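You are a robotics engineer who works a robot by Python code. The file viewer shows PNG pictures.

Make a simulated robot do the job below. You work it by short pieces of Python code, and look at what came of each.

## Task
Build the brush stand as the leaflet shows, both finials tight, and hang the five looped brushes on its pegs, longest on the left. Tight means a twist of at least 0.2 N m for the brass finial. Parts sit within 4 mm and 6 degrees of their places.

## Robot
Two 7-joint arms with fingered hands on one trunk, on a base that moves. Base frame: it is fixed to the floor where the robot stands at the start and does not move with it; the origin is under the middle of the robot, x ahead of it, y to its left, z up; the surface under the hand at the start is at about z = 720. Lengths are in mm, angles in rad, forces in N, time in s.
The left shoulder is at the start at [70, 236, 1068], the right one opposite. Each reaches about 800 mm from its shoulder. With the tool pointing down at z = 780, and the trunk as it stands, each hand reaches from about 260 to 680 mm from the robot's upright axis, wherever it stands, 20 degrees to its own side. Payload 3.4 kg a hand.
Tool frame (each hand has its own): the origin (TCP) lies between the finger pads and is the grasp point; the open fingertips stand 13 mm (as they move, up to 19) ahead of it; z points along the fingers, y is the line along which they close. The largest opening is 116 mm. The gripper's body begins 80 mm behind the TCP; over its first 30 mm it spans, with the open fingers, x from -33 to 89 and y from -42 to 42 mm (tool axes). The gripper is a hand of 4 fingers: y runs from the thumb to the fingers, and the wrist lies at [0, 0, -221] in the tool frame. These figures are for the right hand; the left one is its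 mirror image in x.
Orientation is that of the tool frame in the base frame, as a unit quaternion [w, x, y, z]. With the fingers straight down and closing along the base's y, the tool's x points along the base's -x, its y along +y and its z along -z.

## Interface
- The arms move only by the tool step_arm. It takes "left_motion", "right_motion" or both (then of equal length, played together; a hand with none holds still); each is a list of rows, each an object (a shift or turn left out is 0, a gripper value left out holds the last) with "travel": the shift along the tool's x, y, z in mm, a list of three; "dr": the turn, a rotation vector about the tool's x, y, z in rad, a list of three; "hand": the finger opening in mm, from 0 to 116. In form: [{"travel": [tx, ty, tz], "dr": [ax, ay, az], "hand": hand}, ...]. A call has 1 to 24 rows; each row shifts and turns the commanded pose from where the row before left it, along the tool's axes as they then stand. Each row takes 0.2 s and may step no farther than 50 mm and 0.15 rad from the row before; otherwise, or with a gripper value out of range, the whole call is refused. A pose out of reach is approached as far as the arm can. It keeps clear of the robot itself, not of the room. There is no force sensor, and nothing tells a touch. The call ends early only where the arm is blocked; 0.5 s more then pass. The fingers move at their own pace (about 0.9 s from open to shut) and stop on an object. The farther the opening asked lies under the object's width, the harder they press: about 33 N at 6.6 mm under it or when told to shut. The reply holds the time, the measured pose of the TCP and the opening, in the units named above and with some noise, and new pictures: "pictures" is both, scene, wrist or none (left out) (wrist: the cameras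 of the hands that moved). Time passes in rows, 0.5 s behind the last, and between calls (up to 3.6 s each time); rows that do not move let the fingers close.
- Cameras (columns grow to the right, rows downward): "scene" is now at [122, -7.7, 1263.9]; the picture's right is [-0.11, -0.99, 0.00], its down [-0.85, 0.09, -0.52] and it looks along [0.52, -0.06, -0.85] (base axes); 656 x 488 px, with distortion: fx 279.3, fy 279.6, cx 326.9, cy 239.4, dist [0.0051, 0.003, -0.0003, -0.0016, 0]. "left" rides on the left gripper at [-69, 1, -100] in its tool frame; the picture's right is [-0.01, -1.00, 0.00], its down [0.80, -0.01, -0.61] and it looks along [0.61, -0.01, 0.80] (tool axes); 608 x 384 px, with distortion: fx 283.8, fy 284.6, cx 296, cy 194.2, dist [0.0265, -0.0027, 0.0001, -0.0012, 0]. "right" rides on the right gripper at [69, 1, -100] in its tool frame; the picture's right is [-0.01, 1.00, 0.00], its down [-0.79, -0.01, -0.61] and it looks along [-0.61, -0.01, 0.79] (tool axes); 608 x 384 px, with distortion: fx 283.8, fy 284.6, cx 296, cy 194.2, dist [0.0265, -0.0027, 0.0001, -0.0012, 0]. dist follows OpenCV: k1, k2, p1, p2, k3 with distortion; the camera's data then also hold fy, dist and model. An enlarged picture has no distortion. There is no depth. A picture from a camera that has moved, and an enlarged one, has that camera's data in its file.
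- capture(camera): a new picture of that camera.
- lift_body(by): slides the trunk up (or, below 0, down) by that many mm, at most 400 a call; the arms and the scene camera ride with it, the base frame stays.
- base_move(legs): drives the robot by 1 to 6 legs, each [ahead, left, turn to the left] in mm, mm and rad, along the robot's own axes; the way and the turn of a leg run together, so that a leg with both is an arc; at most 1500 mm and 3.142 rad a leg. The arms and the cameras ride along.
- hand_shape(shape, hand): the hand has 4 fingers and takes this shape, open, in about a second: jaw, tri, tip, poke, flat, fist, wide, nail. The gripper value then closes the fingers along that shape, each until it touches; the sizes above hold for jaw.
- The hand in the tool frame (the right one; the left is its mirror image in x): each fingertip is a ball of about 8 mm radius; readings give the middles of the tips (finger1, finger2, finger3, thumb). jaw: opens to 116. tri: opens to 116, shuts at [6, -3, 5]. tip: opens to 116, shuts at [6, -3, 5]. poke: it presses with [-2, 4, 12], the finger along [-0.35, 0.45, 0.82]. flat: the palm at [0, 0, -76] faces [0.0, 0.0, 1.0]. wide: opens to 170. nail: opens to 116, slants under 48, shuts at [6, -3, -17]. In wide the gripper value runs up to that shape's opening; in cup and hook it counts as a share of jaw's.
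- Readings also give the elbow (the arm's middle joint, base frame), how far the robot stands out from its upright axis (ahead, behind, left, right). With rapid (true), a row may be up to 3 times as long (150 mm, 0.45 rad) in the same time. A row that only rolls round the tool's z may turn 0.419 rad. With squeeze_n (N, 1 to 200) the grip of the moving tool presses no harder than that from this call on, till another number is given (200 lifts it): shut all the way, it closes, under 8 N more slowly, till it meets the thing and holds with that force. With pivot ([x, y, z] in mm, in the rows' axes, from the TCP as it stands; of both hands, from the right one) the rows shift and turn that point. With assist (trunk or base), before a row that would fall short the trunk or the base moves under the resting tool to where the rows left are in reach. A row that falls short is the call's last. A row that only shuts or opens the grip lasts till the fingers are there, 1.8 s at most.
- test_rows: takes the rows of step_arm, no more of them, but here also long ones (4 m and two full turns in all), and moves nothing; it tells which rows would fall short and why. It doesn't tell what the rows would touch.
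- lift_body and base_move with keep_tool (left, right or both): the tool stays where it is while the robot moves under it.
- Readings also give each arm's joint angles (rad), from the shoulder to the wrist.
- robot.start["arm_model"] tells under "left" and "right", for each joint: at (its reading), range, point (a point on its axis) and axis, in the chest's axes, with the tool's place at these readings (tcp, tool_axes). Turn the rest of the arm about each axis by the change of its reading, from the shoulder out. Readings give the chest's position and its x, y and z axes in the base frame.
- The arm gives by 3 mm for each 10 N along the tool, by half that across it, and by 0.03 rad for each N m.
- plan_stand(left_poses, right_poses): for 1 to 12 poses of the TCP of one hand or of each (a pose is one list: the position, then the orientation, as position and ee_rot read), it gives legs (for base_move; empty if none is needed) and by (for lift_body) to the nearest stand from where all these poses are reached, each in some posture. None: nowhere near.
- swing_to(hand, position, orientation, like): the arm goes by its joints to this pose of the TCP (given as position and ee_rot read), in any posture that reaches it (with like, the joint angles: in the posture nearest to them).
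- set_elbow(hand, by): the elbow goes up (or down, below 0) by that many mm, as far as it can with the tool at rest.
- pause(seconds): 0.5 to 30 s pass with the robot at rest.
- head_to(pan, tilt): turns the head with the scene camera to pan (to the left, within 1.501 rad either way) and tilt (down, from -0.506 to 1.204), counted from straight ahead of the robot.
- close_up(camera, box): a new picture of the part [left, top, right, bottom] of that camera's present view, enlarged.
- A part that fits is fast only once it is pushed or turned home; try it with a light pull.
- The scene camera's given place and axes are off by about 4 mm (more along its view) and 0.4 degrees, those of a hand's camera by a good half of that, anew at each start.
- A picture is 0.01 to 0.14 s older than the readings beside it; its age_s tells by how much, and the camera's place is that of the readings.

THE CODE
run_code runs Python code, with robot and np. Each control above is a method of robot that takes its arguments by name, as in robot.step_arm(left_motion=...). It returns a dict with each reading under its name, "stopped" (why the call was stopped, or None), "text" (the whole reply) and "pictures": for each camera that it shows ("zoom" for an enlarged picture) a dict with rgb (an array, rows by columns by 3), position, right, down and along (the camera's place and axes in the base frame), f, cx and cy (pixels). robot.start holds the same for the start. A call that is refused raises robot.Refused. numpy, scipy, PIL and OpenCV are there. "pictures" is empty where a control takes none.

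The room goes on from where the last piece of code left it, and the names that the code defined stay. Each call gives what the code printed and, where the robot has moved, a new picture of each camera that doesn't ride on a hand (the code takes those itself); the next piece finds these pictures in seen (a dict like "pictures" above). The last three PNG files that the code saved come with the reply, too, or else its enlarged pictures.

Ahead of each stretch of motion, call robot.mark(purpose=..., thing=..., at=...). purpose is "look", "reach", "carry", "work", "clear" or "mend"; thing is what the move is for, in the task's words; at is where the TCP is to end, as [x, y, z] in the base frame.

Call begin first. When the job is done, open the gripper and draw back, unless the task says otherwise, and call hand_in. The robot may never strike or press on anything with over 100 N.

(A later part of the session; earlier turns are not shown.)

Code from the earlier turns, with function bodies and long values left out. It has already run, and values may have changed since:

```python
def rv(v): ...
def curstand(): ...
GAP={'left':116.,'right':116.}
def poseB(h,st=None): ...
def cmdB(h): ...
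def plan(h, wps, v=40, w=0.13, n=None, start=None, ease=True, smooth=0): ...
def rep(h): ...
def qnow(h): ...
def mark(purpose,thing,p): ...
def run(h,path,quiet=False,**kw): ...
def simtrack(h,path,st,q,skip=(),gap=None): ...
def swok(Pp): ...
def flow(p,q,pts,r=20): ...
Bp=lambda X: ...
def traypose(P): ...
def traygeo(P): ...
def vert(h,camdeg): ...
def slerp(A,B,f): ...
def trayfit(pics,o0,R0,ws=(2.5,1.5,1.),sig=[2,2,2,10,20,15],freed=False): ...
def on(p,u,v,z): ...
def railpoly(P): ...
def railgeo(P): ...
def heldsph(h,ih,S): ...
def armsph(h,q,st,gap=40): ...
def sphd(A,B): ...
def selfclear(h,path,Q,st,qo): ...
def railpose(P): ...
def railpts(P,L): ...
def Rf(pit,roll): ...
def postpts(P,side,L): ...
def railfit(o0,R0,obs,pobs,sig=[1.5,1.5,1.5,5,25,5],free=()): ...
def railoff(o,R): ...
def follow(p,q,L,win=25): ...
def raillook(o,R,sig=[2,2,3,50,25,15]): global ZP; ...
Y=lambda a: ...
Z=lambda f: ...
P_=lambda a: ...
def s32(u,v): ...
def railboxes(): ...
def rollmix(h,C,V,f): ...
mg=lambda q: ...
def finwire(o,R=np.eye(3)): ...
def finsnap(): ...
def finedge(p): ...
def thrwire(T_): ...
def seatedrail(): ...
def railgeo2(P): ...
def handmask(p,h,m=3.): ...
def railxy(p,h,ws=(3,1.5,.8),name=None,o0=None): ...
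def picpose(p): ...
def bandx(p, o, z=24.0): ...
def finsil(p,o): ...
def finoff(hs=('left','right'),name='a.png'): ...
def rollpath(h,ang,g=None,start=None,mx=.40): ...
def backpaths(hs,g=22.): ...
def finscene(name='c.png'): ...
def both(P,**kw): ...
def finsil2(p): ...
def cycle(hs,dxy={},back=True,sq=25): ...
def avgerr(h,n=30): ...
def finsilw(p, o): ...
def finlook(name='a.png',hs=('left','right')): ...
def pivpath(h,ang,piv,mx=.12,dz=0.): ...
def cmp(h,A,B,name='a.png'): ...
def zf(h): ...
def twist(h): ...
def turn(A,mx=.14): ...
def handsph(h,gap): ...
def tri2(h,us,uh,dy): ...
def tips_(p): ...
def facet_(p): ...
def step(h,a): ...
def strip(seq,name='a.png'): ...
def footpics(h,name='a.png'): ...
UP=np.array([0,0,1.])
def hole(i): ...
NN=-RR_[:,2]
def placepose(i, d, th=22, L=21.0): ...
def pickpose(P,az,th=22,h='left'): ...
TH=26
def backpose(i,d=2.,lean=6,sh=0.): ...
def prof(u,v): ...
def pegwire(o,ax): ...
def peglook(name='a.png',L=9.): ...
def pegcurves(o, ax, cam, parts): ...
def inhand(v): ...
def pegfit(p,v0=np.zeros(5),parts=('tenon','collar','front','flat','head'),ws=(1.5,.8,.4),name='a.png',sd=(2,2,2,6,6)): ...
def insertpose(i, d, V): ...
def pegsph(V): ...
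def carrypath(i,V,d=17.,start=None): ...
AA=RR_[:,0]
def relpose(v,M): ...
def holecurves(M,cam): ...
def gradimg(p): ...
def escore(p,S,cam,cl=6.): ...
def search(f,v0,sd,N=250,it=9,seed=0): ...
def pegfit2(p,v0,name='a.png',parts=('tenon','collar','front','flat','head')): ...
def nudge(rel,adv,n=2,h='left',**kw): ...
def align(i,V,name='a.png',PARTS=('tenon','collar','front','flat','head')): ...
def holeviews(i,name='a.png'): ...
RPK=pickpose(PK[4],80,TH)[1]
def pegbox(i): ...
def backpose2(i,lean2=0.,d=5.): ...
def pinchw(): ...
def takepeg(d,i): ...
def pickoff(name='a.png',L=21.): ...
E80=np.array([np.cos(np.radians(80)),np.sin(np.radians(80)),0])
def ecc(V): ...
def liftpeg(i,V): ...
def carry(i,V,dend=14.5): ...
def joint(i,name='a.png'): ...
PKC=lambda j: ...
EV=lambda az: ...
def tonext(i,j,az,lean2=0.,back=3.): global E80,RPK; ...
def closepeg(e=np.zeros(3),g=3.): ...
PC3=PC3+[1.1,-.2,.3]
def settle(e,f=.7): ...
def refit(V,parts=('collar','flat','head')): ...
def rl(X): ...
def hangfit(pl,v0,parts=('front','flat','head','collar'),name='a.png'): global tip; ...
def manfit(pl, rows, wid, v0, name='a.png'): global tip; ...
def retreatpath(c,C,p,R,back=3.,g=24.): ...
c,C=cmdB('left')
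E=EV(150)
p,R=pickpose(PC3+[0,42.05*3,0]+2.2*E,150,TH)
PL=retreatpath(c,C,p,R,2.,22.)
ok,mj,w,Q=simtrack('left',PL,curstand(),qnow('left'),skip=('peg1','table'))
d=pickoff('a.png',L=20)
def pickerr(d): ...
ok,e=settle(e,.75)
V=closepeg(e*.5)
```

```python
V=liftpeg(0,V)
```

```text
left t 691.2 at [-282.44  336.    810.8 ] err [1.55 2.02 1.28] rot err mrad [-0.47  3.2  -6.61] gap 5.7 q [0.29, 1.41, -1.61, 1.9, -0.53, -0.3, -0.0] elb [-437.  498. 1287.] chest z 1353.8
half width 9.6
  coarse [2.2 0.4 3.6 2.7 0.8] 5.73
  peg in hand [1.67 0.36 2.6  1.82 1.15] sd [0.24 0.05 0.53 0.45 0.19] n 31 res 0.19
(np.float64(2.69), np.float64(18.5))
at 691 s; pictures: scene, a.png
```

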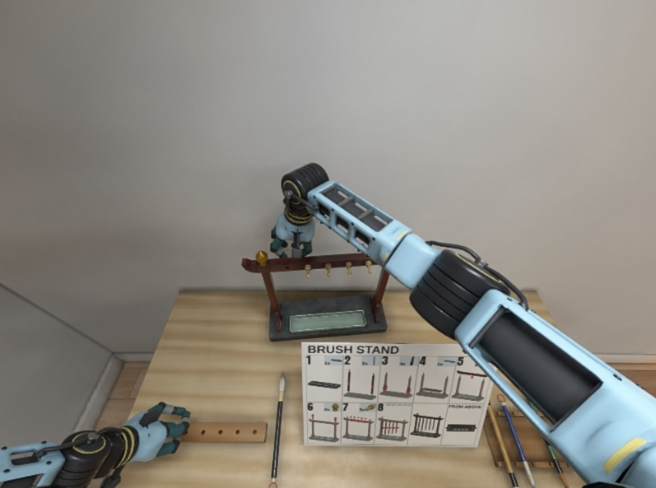

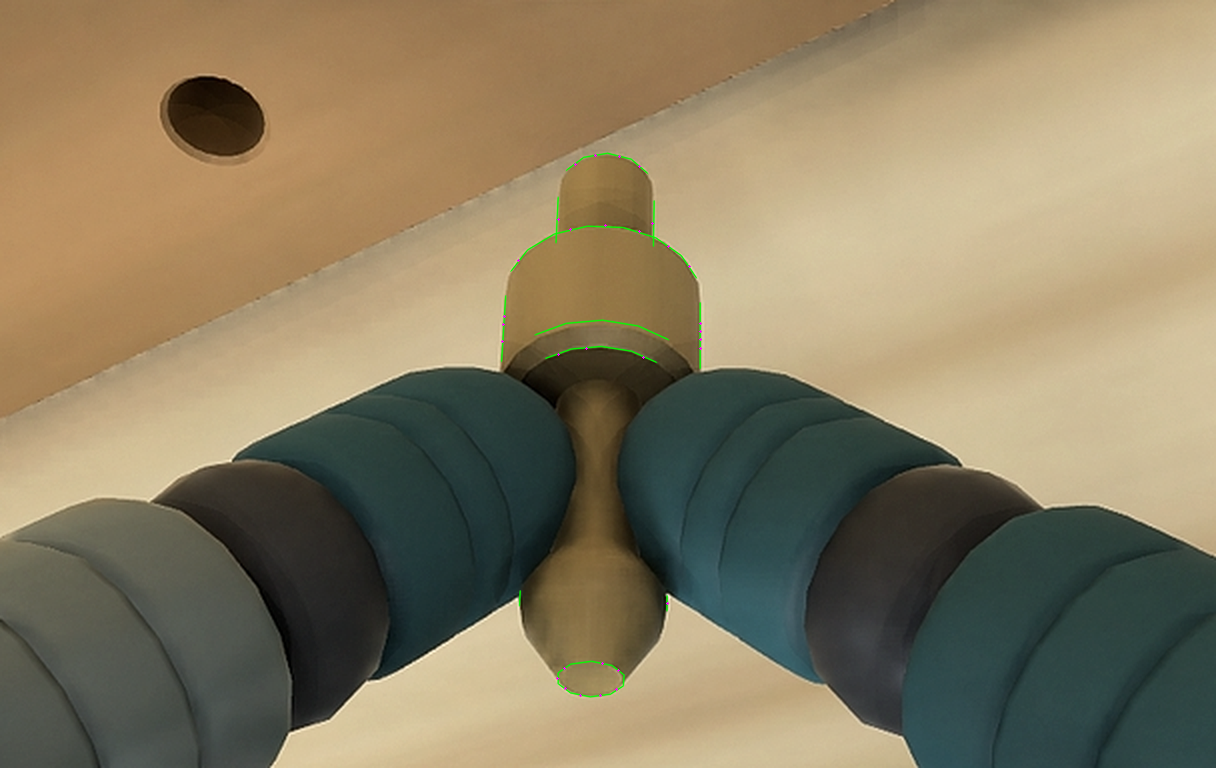

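```python
def carrypath(i,V,d=17.,start=None):
    p,R=start or cmdB('left'); p2,R2=insertpose(i,d,V); pe=p2-NN*30+[0,8,5]; y=max(p2[1]+25,135)
    return plan('left',[(np.r_[(p[0]+pe[0]-20)/2+10,(p[1]+y)/2+10,940],slerp(R,R2,.45),0.),(np.r_[pe[0]-22,y,1025],slerp(R,R2,.88),0.),(pe,R2,0.),(p2,R2,0.)],v=40,smooth=2,start=(p,R))
carry(0,V+[0,0,0,-2.5,0],14.)
REL,V=align(0,V)
```

```text
25 True 0.15 {'leaf': (25, 'hand', 23), 'rail3': (5, 'held', 24), 'rail4': (-4, 'held', 24), 'peg1': (19, 'hand', 23)} {'trunk': 231, 'own': 167, 'other': 40, 'hand-other': 38}
left t 697.1 at [ -57.55   87.45 1018.3 ] err [ 1.21 -0.08  1.21] rot err mrad [-6.11 -1.44 -7.78] gap 4.7 q [1.17, 0.5, -2.05, 2.05, -0.15, -1.67, -2.66] elb [-225.  343. 1241.] chest z 1352.8
  coarse [ 3.   0.1  3.9  0.4 -0.5] 5.66
  peg in hand [ 2.78  0.15  3.74  0.08 -0.27] sd [0.25 0.05 0.57 0.46 0.2 ] n 28 res 0.14
  tip right/up/gap, pitch(head up), yaw(head right) [-1.14  0.63  6.45 -0.31  0.81] sd [0.11 0.23 0.14 0.42 0.15] hl [ 0.7 -1.  -0.5] hr [ 3.4 -0.3  1.4] tips [[-19.7, 10.1, 4.8], [-18.4, -10.2, 4.0]]
at 697 s; pictures: scene, a.png
```

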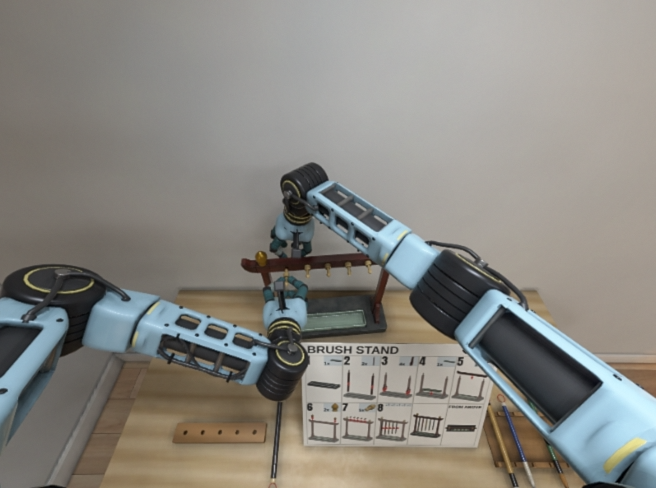

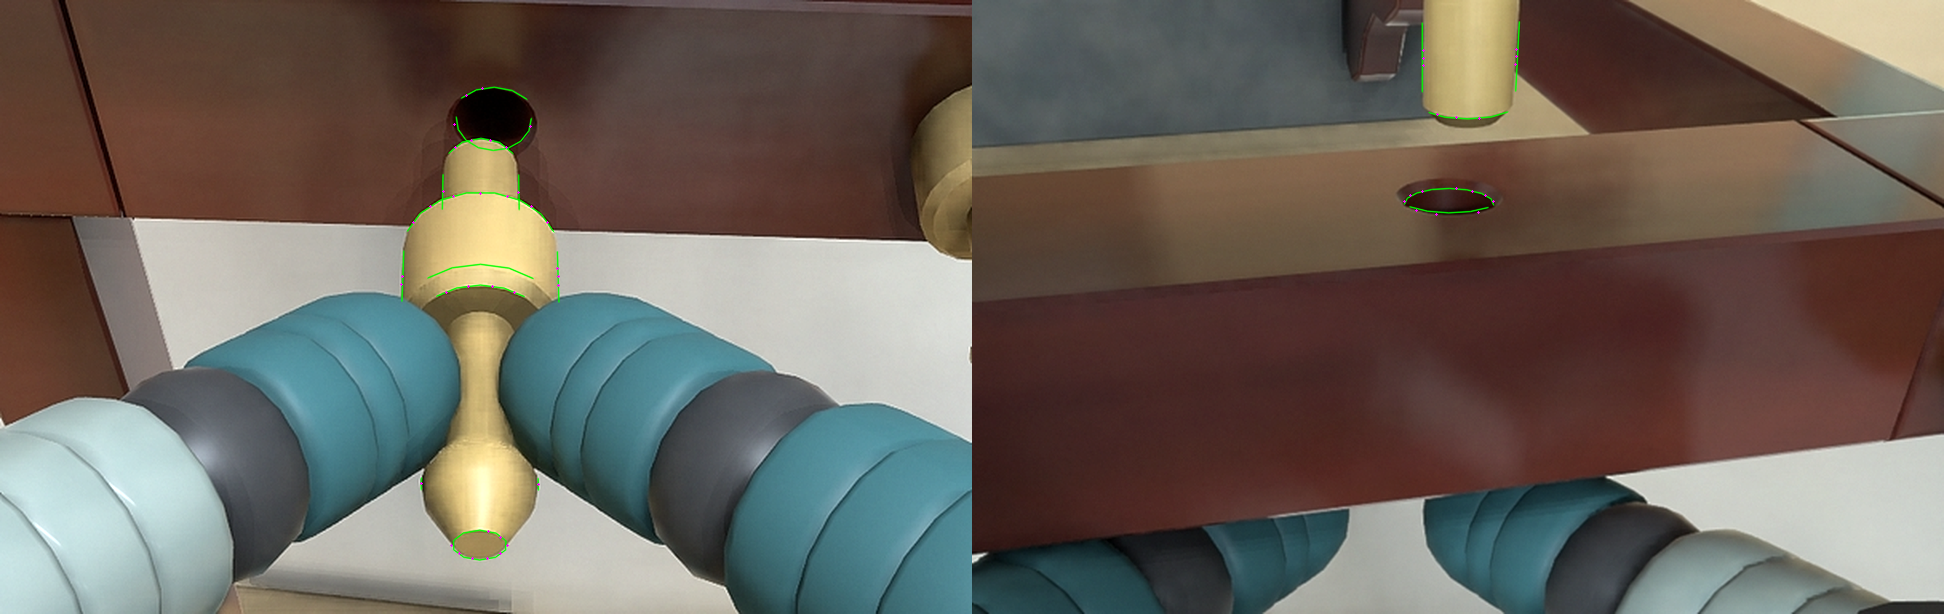

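```python
nudge(REL*.8,4.); REL,V=align(0,V); print(ecc(V))
```

```text
left t 697.9 at [ -53.83   86.58 1016.8 ] err [ 0.86 -0.42  0.22] rot err mrad [ -6.71   1.32 -10.59] gap 4.7 q [1.17, 0.49, -2.05, 2.03, -0.14, -1.66, -2.67] elb [-225.  339. 1243.] chest z 1352.8
  coarse [ 3.3  0.2  4.6  0.7 -0.3] 5.79
  peg in hand [ 2.94  0.14  4.04  0.32 -0.29] sd [0.24 0.05 0.52 0.41 0.22] n 29 res 0.18
  tip right/up/gap, pitch(head up), yaw(head right) [ 2.05  0.14  3.   -0.59  0.78] sd [0.13 0.18 0.12 0.39 0.19] hl [2.  0.1 0.7] hr [ 3.3 -0.2  2. ] tips [[-19.7, 10.1, 4.8], [-18.4, -10.2, 4.0]]
(np.float64(4.42), np.float64(19.3))
at 698 s; pictures: scene, a.png
```

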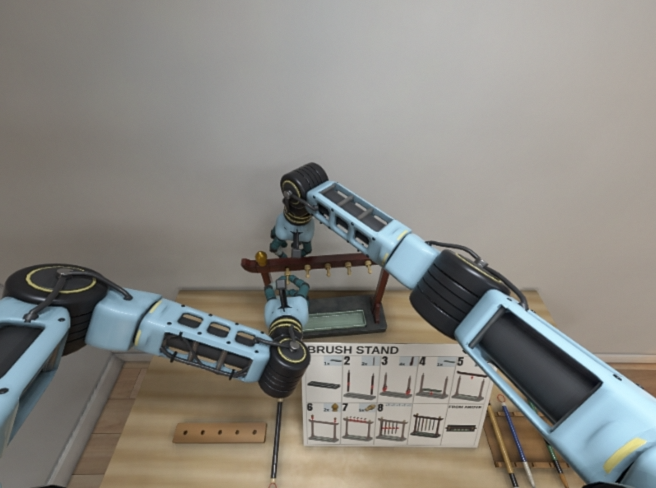

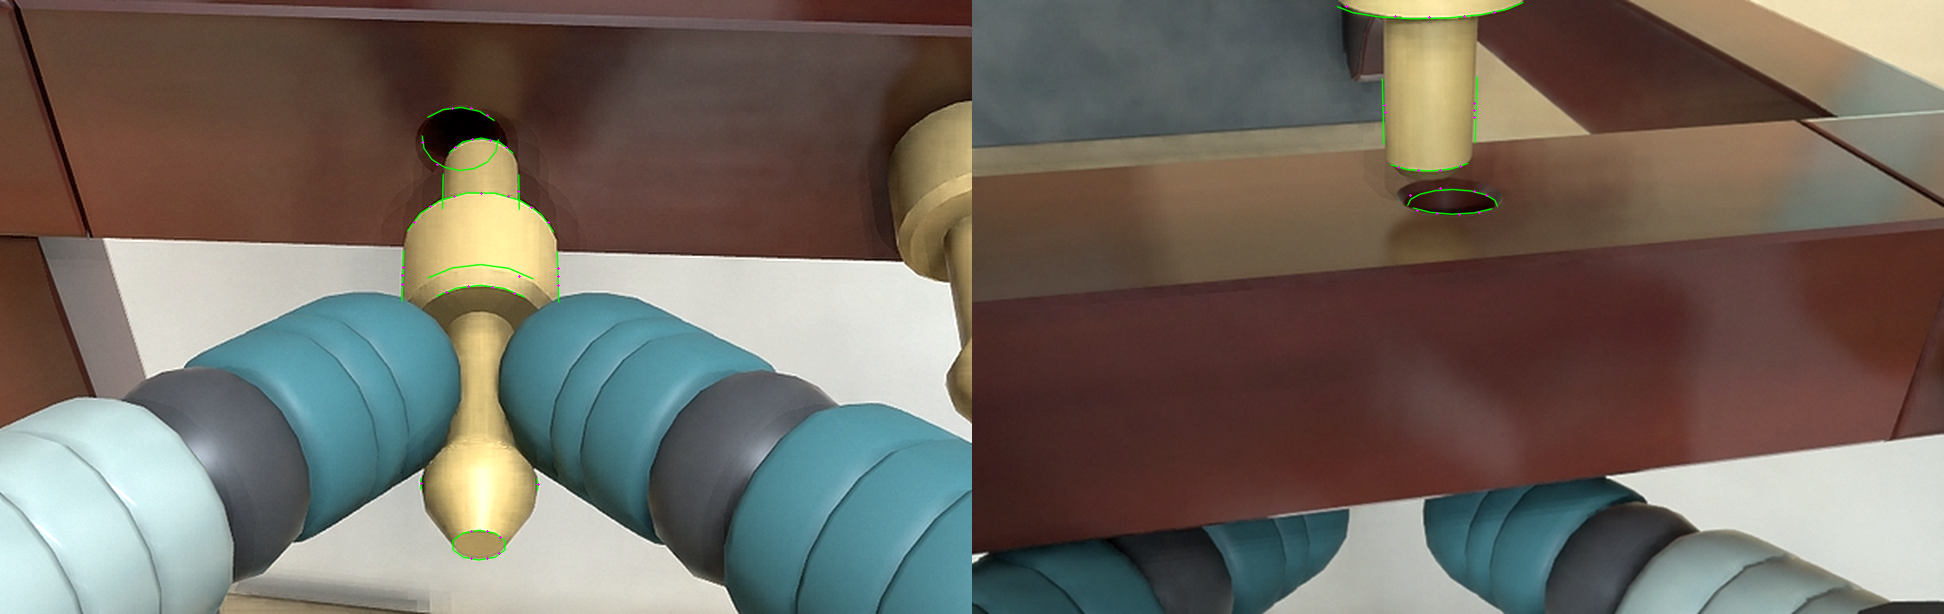

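```python
nudge(REL*.7,1.); REL,V=align(0,V); print(ecc(V))
```

```text
left t 698.7 at [ -51.53   88.91 1016.  ] err [ 2.31  0.38 -0.48] rot err mrad [ -6.71   1.32 -10.59] gap 4.7 q [1.17, 0.5, -2.05, 2.03, -0.14, -1.65, -2.67] elb [-225.  343. 1242.] chest z 1352.8
  coarse [ 3.5  0.2  5.1  1.3 -0.4] 5.69
  peg in hand [ 2.9   0.19  3.98  0.22 -0.16] sd [0.24 0.05 0.53 0.42 0.2 ] n 30 res 0.2
  tip right/up/gap, pitch(head up), yaw(head right) [-0.67 -0.56  1.14 -0.67  0.49] sd [0.31 0.82 0.29 0.41 0.18] hl [ 1.6 -0.6  0.1] hr [ 3.3 -0.3  2.3] tips [[-19.7, 10.1, 4.8], [-18.4, -10.2, 4.0]]
(np.float64(4.36), np.float64(19.3))
at 699 s; pictures: scene, a.png
```

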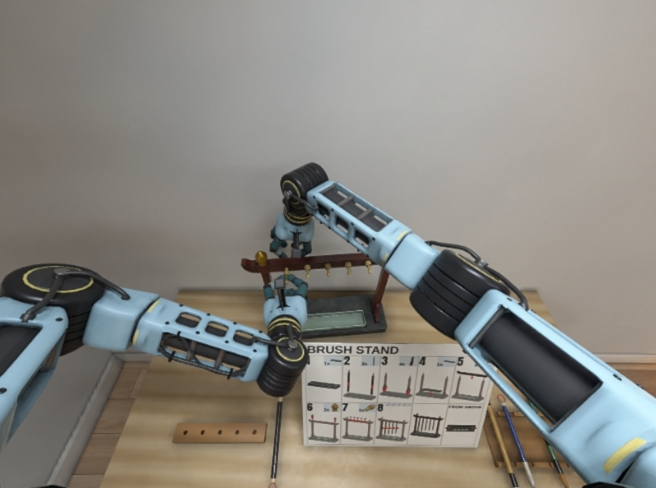

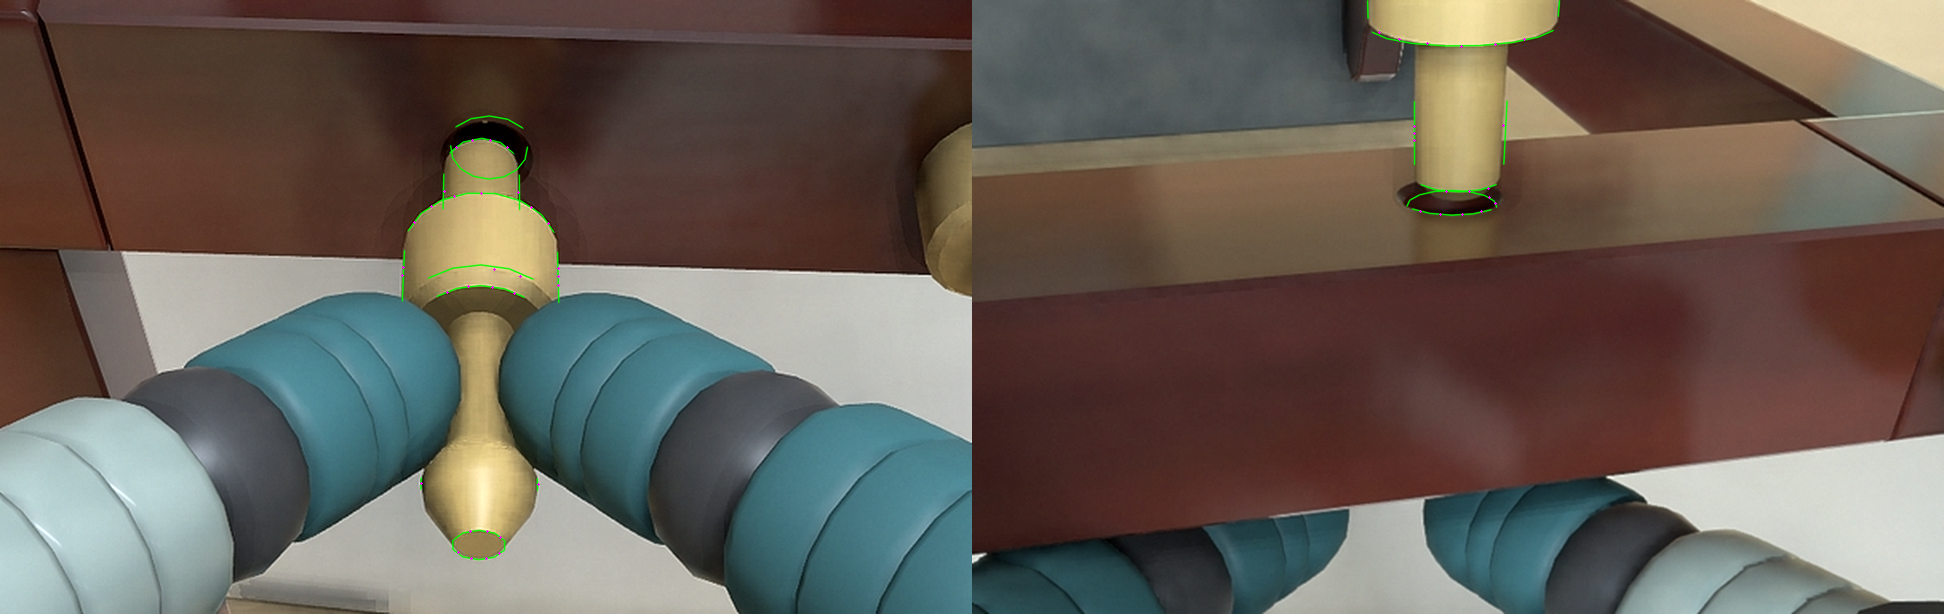

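```python
mark('work','peg',cmdB('left')[0]+NN*24)
nudge(np.array([-.1,-.1]),5.5,3); V=refit(V); print(V.round(2)); pl,pr=holeviews(0,'b.png')
```

```text
left t 699.8 at [ -47.3    88.08 1017.4 ] err [ 1.06 -0.88  0.82] rot err mrad [-6.11 -1.44 -7.78] gap 4.7 q [1.18, 0.49, -2.04, 2.02, -0.14, -1.64, -2.67] elb [-225.  344. 1242.] chest z 1352.8
  peg in hand [ 4.04  0.16  3.93  0.66 -0.71] sd [0.37 0.06 0.8  0.85 0.3 ] n 22 res 0.44
(np.float64(5.38), np.float64(18.7)) pitch -1.3
[ 4.04  0.16  3.93  0.66 -0.71]
[[-19.7, 10.1, 4.8], [-18.7, -8.8, 3.6]]
at 700 s; pictures: scene, a.png, b.png
```

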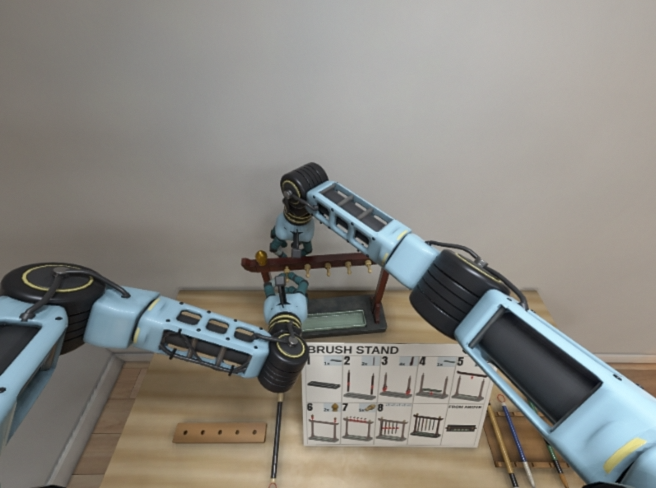

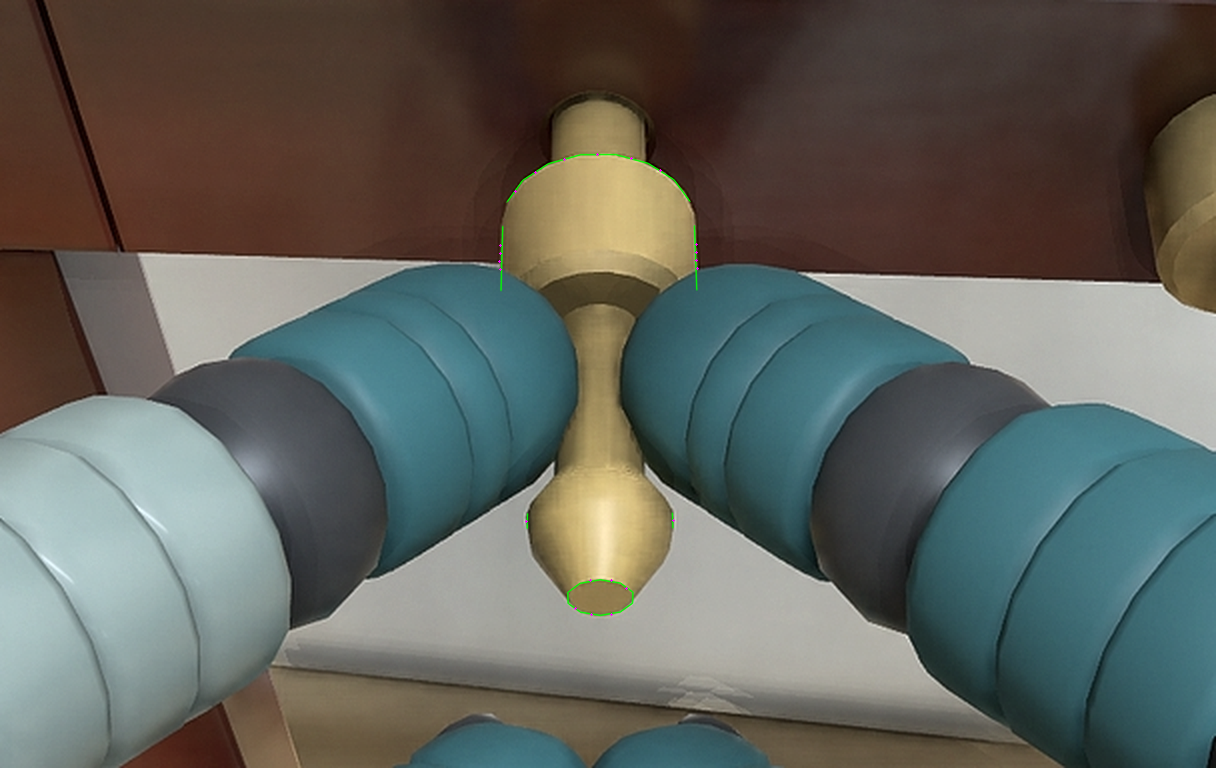

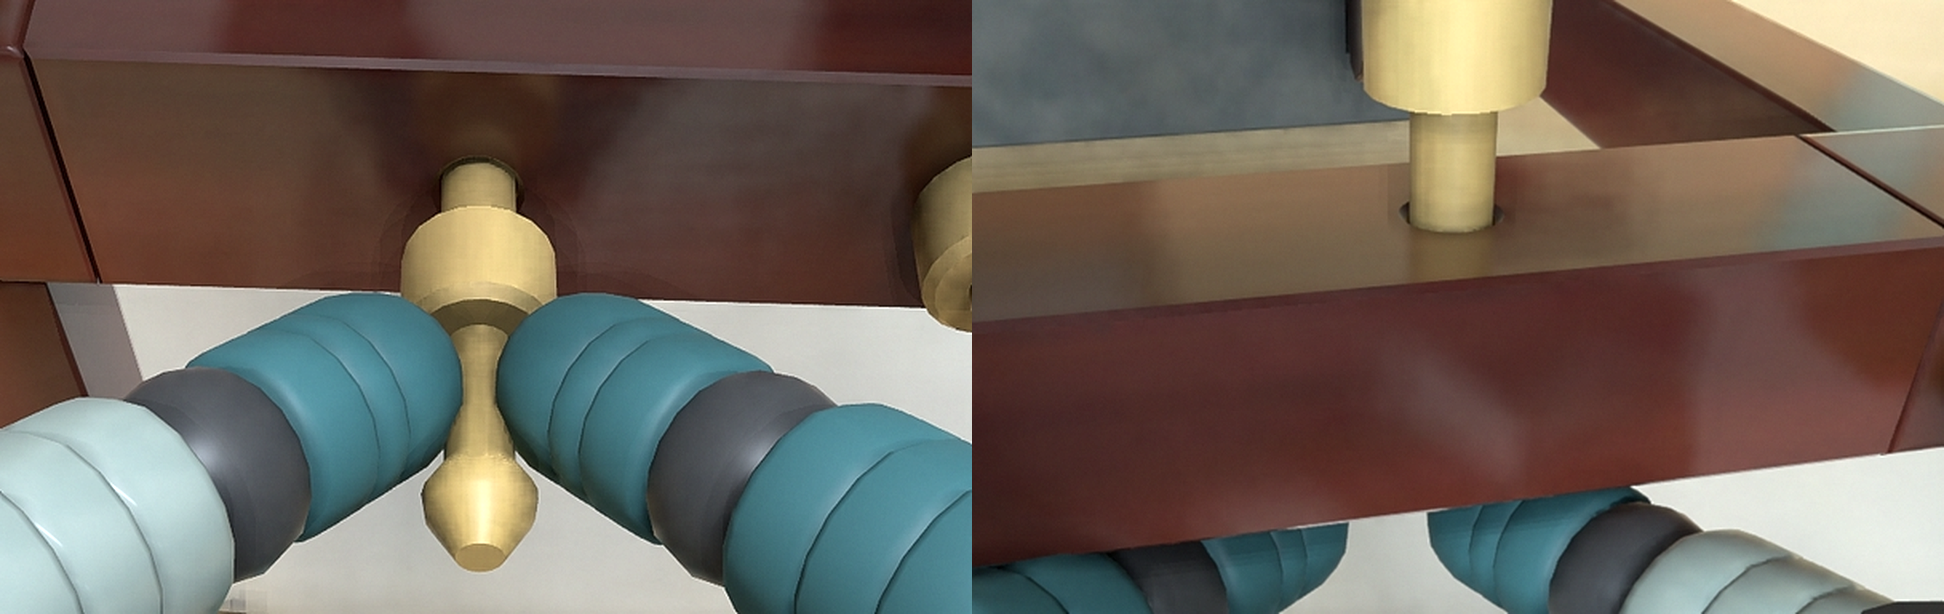

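```python
c,C=cmdB('left'); mark('mend','peg',c-UP*3.5)
run('left',[[c,C,10.],[c-UP*3.2+NN*.3,C,10.]])
V=refit(V+[-2.5,0,-1.5,3,0]); print(V.round(2)); pl,pr=holeviews(0,'b.png')
```

```text
left t 701.0 at [ -46.23   89.36 1013.8 ] err [1.83 0.37 0.42] rot err mrad [-6.11 -1.44 -7.78] gap 8.1 q [1.17, 0.49, -2.05, 2.01, -0.14, -1.63, -2.66] elb [-226.  341. 1241.] chest z 1352.8
  peg in hand [5.09 0.54 1.01 9.69 1.9 ] sd [0.32 0.05 0.66 1.1  0.27] n 24 res 0.24
(np.float64(4.72), np.float64(14.9)) pitch -10.2
[5.09 0.54 1.01 9.69 1.9 ]
[[-19.4, 10.2, 3.7], [-18.9, -10.7, 3.9]]
at 701 s; pictures: scene, a.png, b.png
```

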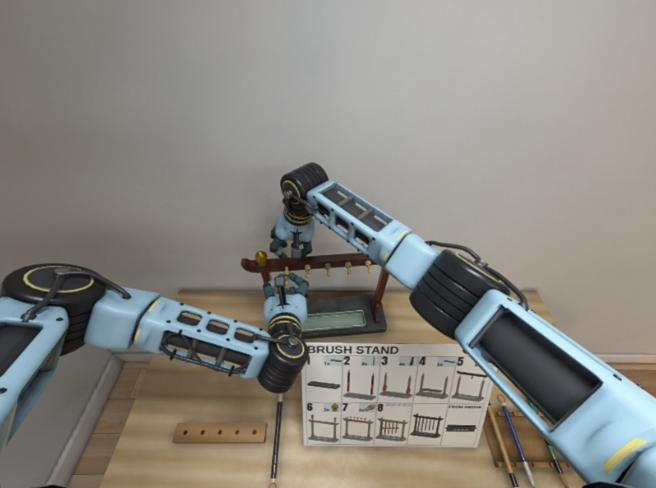

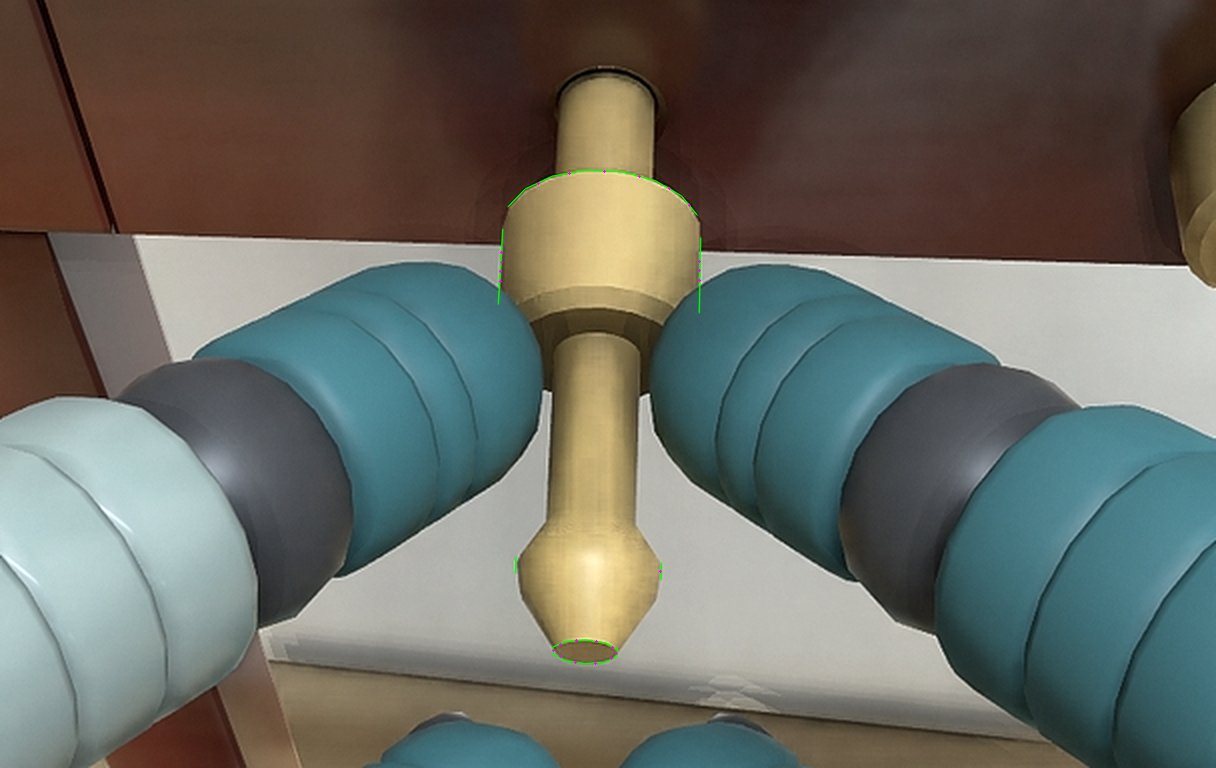

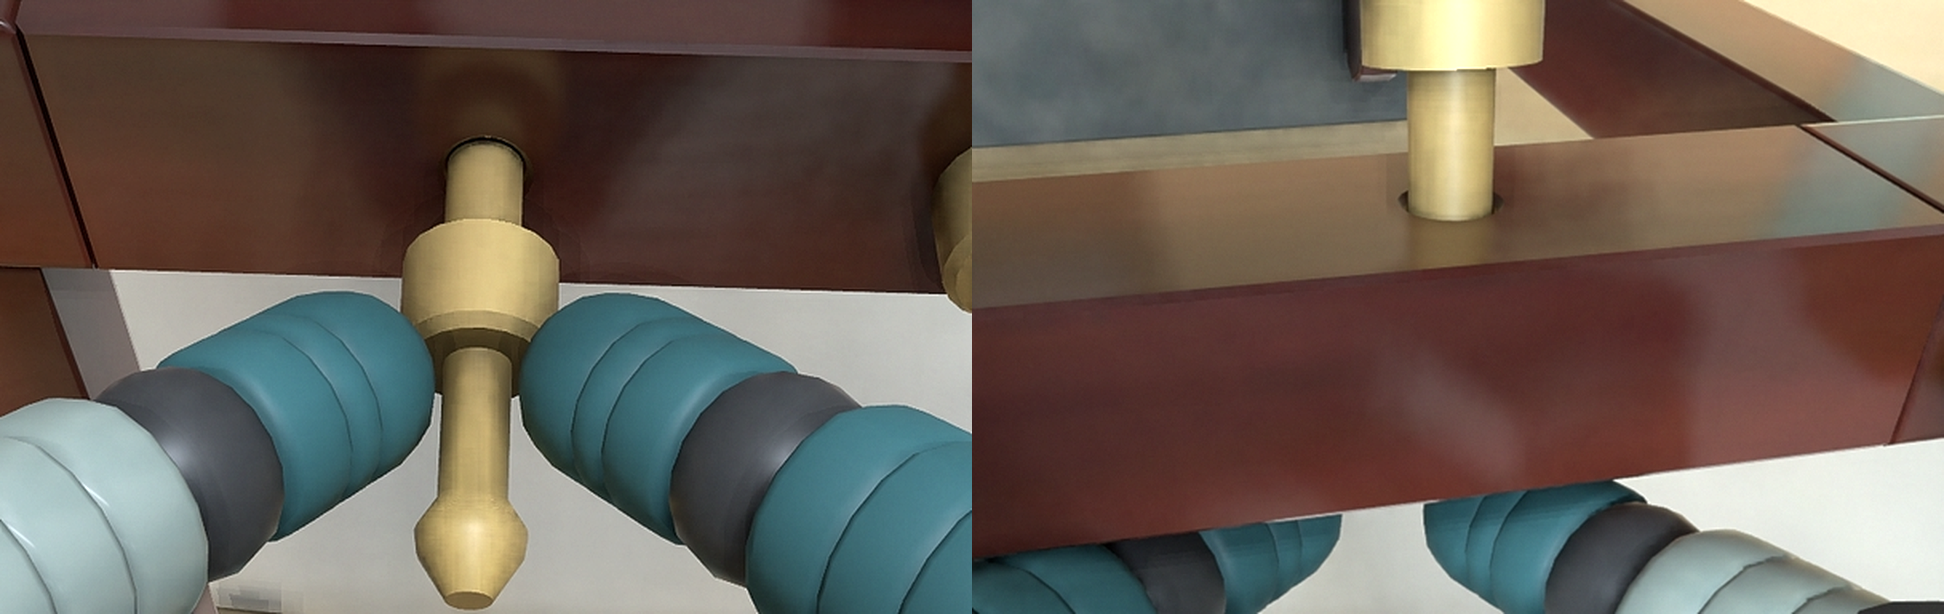

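```python
c,C=cmdB('left'); run('left',[[c-UP*2+NN*.2,C,10.],[c-UP*3.8+NN*.2,C,10.]])
V=refit(V+[-1.5,0,-1,3,0]); print(V.round(2)); pl,pr=holeviews(0,'b.png')
```

```text
left t 701.8 at [ -46.38   88.97 1010.  ] err [ 1.48 -0.03  0.42] rot err mrad [-6.11 -1.44 -7.78] gap 8.1 q [1.16, 0.49, -2.05, 2.0, -0.15, -1.63, -2.66] elb [-226.  341. 1241.] chest z 1352.8
  peg in hand [ 2.05  0.63  0.23 12.15  2.46] sd [0.3  0.05 0.63 1.09 0.3 ] n 24 res 0.19
(np.float64(1.76), np.float64(15.9)) pitch -12.8
[ 2.05  0.63  0.23 12.15  2.46]
[[-19.4, 10.2, 3.7], [-18.9, -10.7, 3.9]]
at 702 s; pictures: scene, a.png, b.png
```

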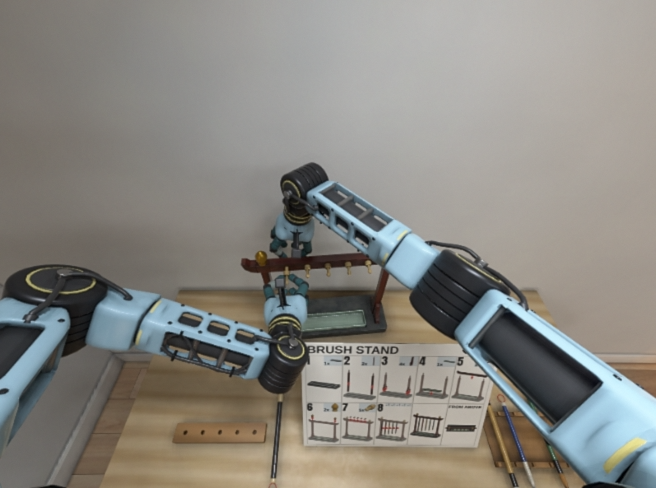

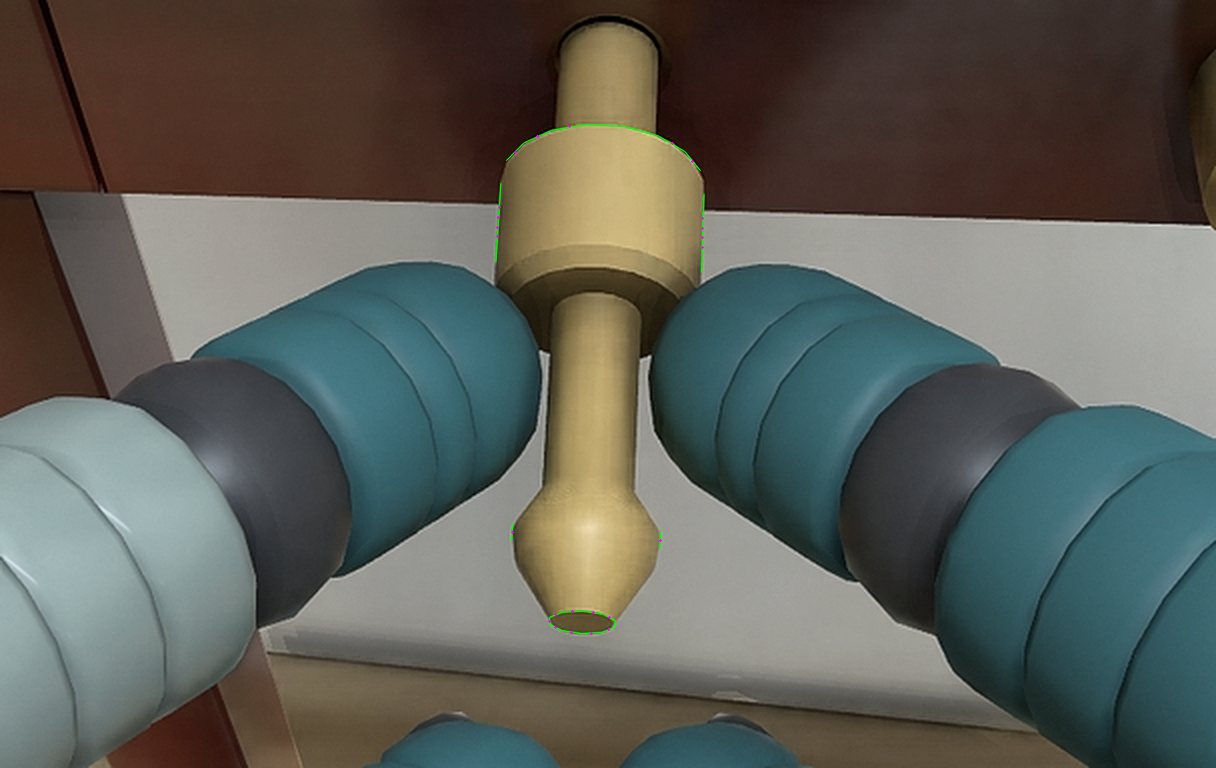

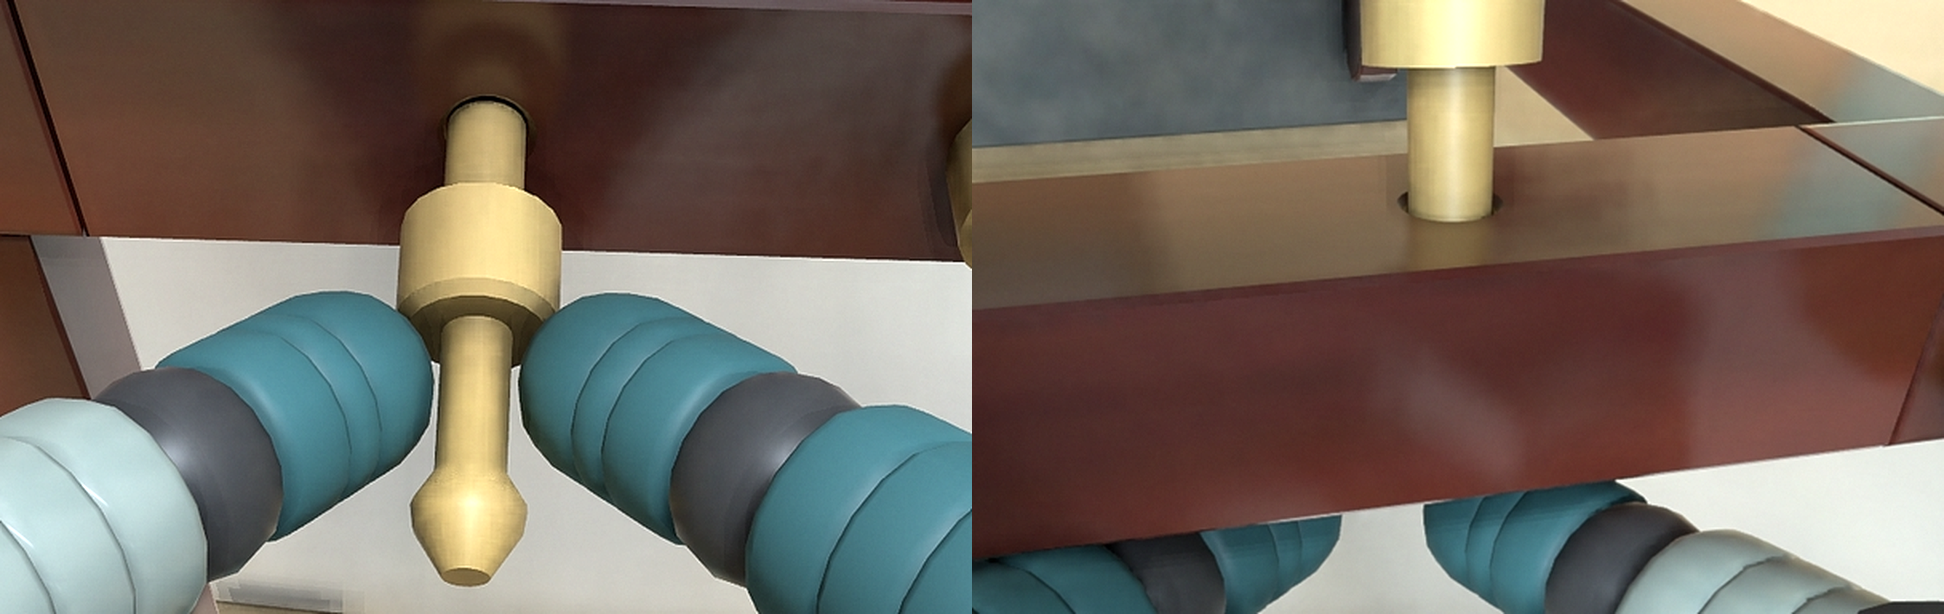

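```python
c,C=cmdB('left'); run('left',[[c,C,3.],[c,C,3.]],squeeze_n=6)
V=refit(V); print(V.round(2),pinchw()); e_,L_=ecc(V); assert 0<e_<3
p,T=poseB('left'); o,ax=inhand(V); tipP=p+T@(o-ax*10); pit=-np.degrees(np.arcsin((T@ax)[2])); path=[]
for f in (.3,.7,1.):
    D=rv(-AA*np.radians(3*f)); path.append([c+(tipP+D@(p-tipP))-p+UP*27*np.radians(pit-3)*f+NN*(1.2*min(1,f*2)-.3*f),D@C,3.])
run('left',path)
V=refit(V+[0,0,0,-6,0]); print(V.round(2),pinchw())
pl,pr=holeviews(0,'b.png')
```

```text
left t 702.6 at [ -46.48   88.98 1009.9 ] err [ 1.38 -0.02  0.32] rot err mrad [-6.11 -1.44 -7.78] gap 4.6 q [1.16, 0.49, -2.05, 2.0, -0.15, -1.63, -2.66] elb [-226.  341. 1241.] chest z 1352.8
  peg in hand [ 1.08 -0.03  0.35 10.62  0.98] sd [0.29 0.05 0.64 1.04 0.28] n 25 res 0.23
(np.float64(1.08), np.float64(16.6)) pitch -11.2
[ 1.08 -0.03  0.35 10.62  0.98] 9.4
left t 703.7 at [ -46.2    87.94 1016.4 ] err [ 1.7  -1.06  0.82] rot err mrad [ 0.74  4.72 -6.59] gap 4.5 q [1.19, 0.51, -2.01, 2.04, -0.07, -1.61, -2.7] elb [-222.  342. 1250.] chest z 1352.8
  peg in hand [ 0.53 -0.32  0.67 -1.3  -0.64] sd [0.36 0.05 0.81 0.8  0.25] n 23 res 0.14
(np.float64(0.76), np.float64(17.4)) pitch 4.1
[ 0.53 -0.32  0.67 -1.3  -0.64] 9.4
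[[-18.6, 9.0, 3.9], [-19.0, -9.9, 3.9]]
at 704 s; pictures: scene, a.png, b.png
```

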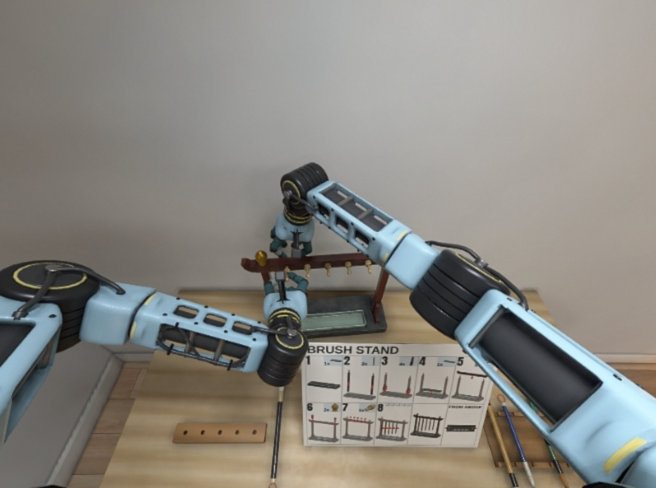

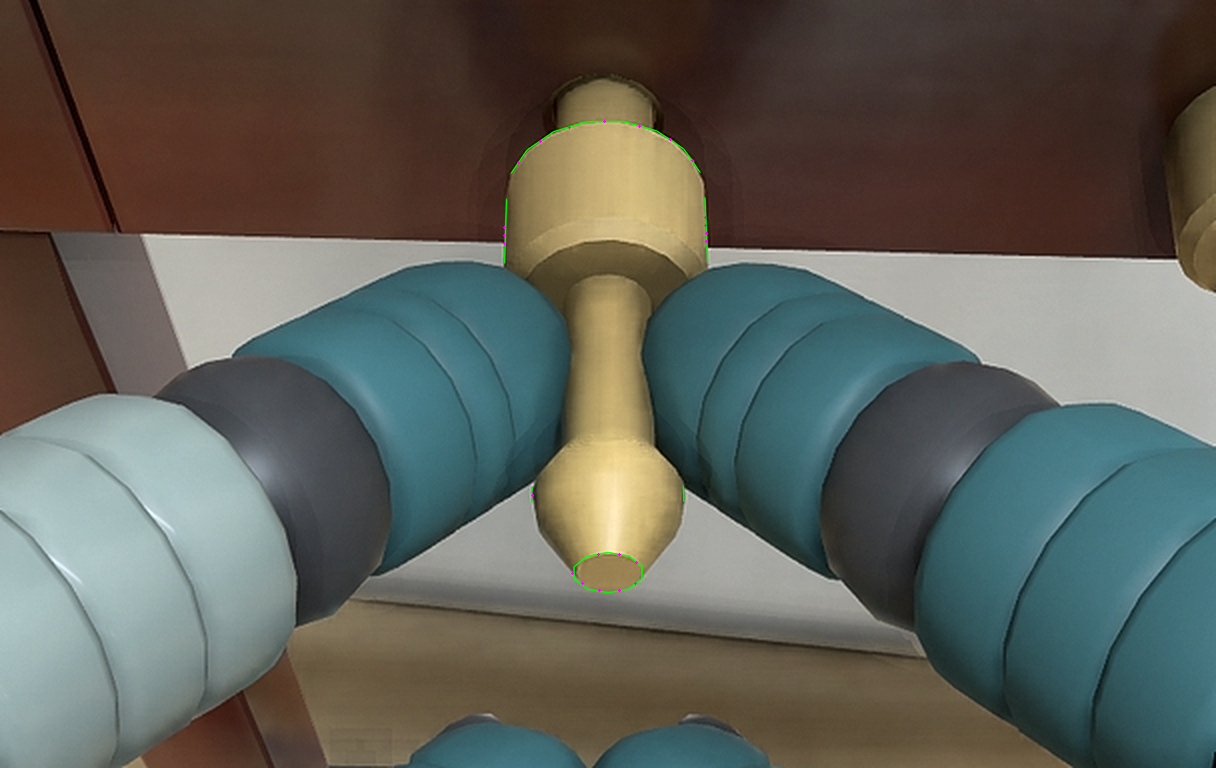

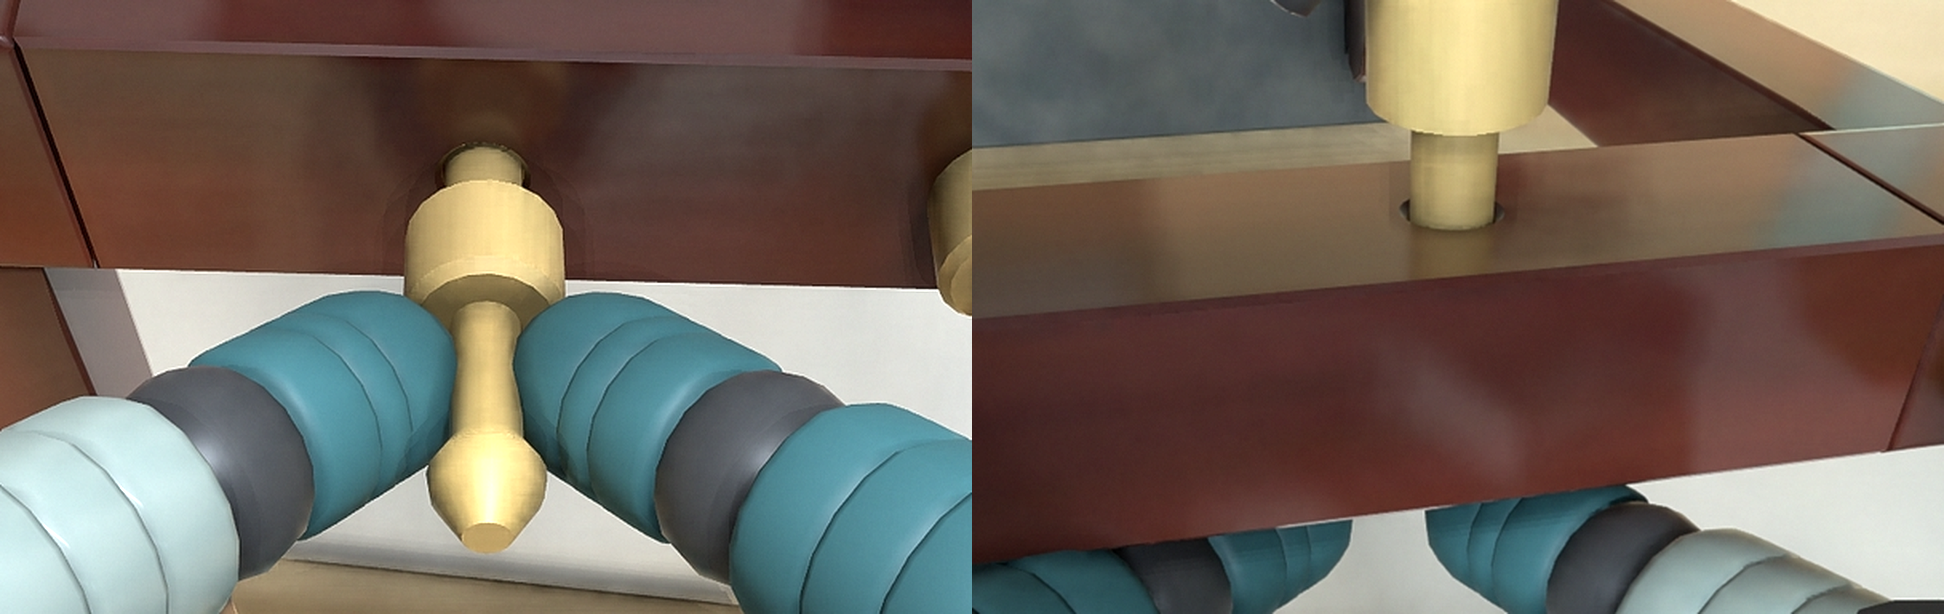

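```python
c,C=cmdB('left'); mark('work','peg',c+NN*20)
run('left',[[c-UP*.7+NN*2,C,3.],[c-UP*1.+NN*4.5,C,3.],[c-UP*1.+NN*7.5,C,3.]])
V=refit(V+[0,0,0,2,0]); print(V.round(2),pinchw()); rep('right')
pl,pr=holeviews(0,'b.png')
```

```text
left t 704.9 at [ -40.88   90.2  1015.  ] err [-0.44  0.48  0.42] rot err mrad [ 0.05  4.73 -9.32] gap 4.4 q [1.19, 0.51, -2.01, 2.02, -0.07, -1.59, -2.7] elb [-222.  342. 1250.] chest z 1352.8
  peg in hand [ 0.95 -0.3   0.23  3.93 -0.16] sd [0.35 0.05 0.77 0.93 0.27] n 24 res 0.17
(np.float64(0.94), np.float64(16.7)) pitch -1.3
[ 0.95 -0.3   0.23  3.93 -0.16] 8.8
right t 704.9 at [  39.82   91.55 1033.1 ] err [ 1.22  0.48 -2.59] rot err mrad [0.09 1.47 1.7 ] gap 8.0 q [1.11, -0.16, -1.03, 0.81, -2.23, 1.4, 2.3] elb [-209. -170. 1248.] chest z 1352.8
[[-19.4, 7.8, 3.6], [-19.0, -9.9, 3.9]]
at 705 s; pictures: scene, a.png, b.png
```

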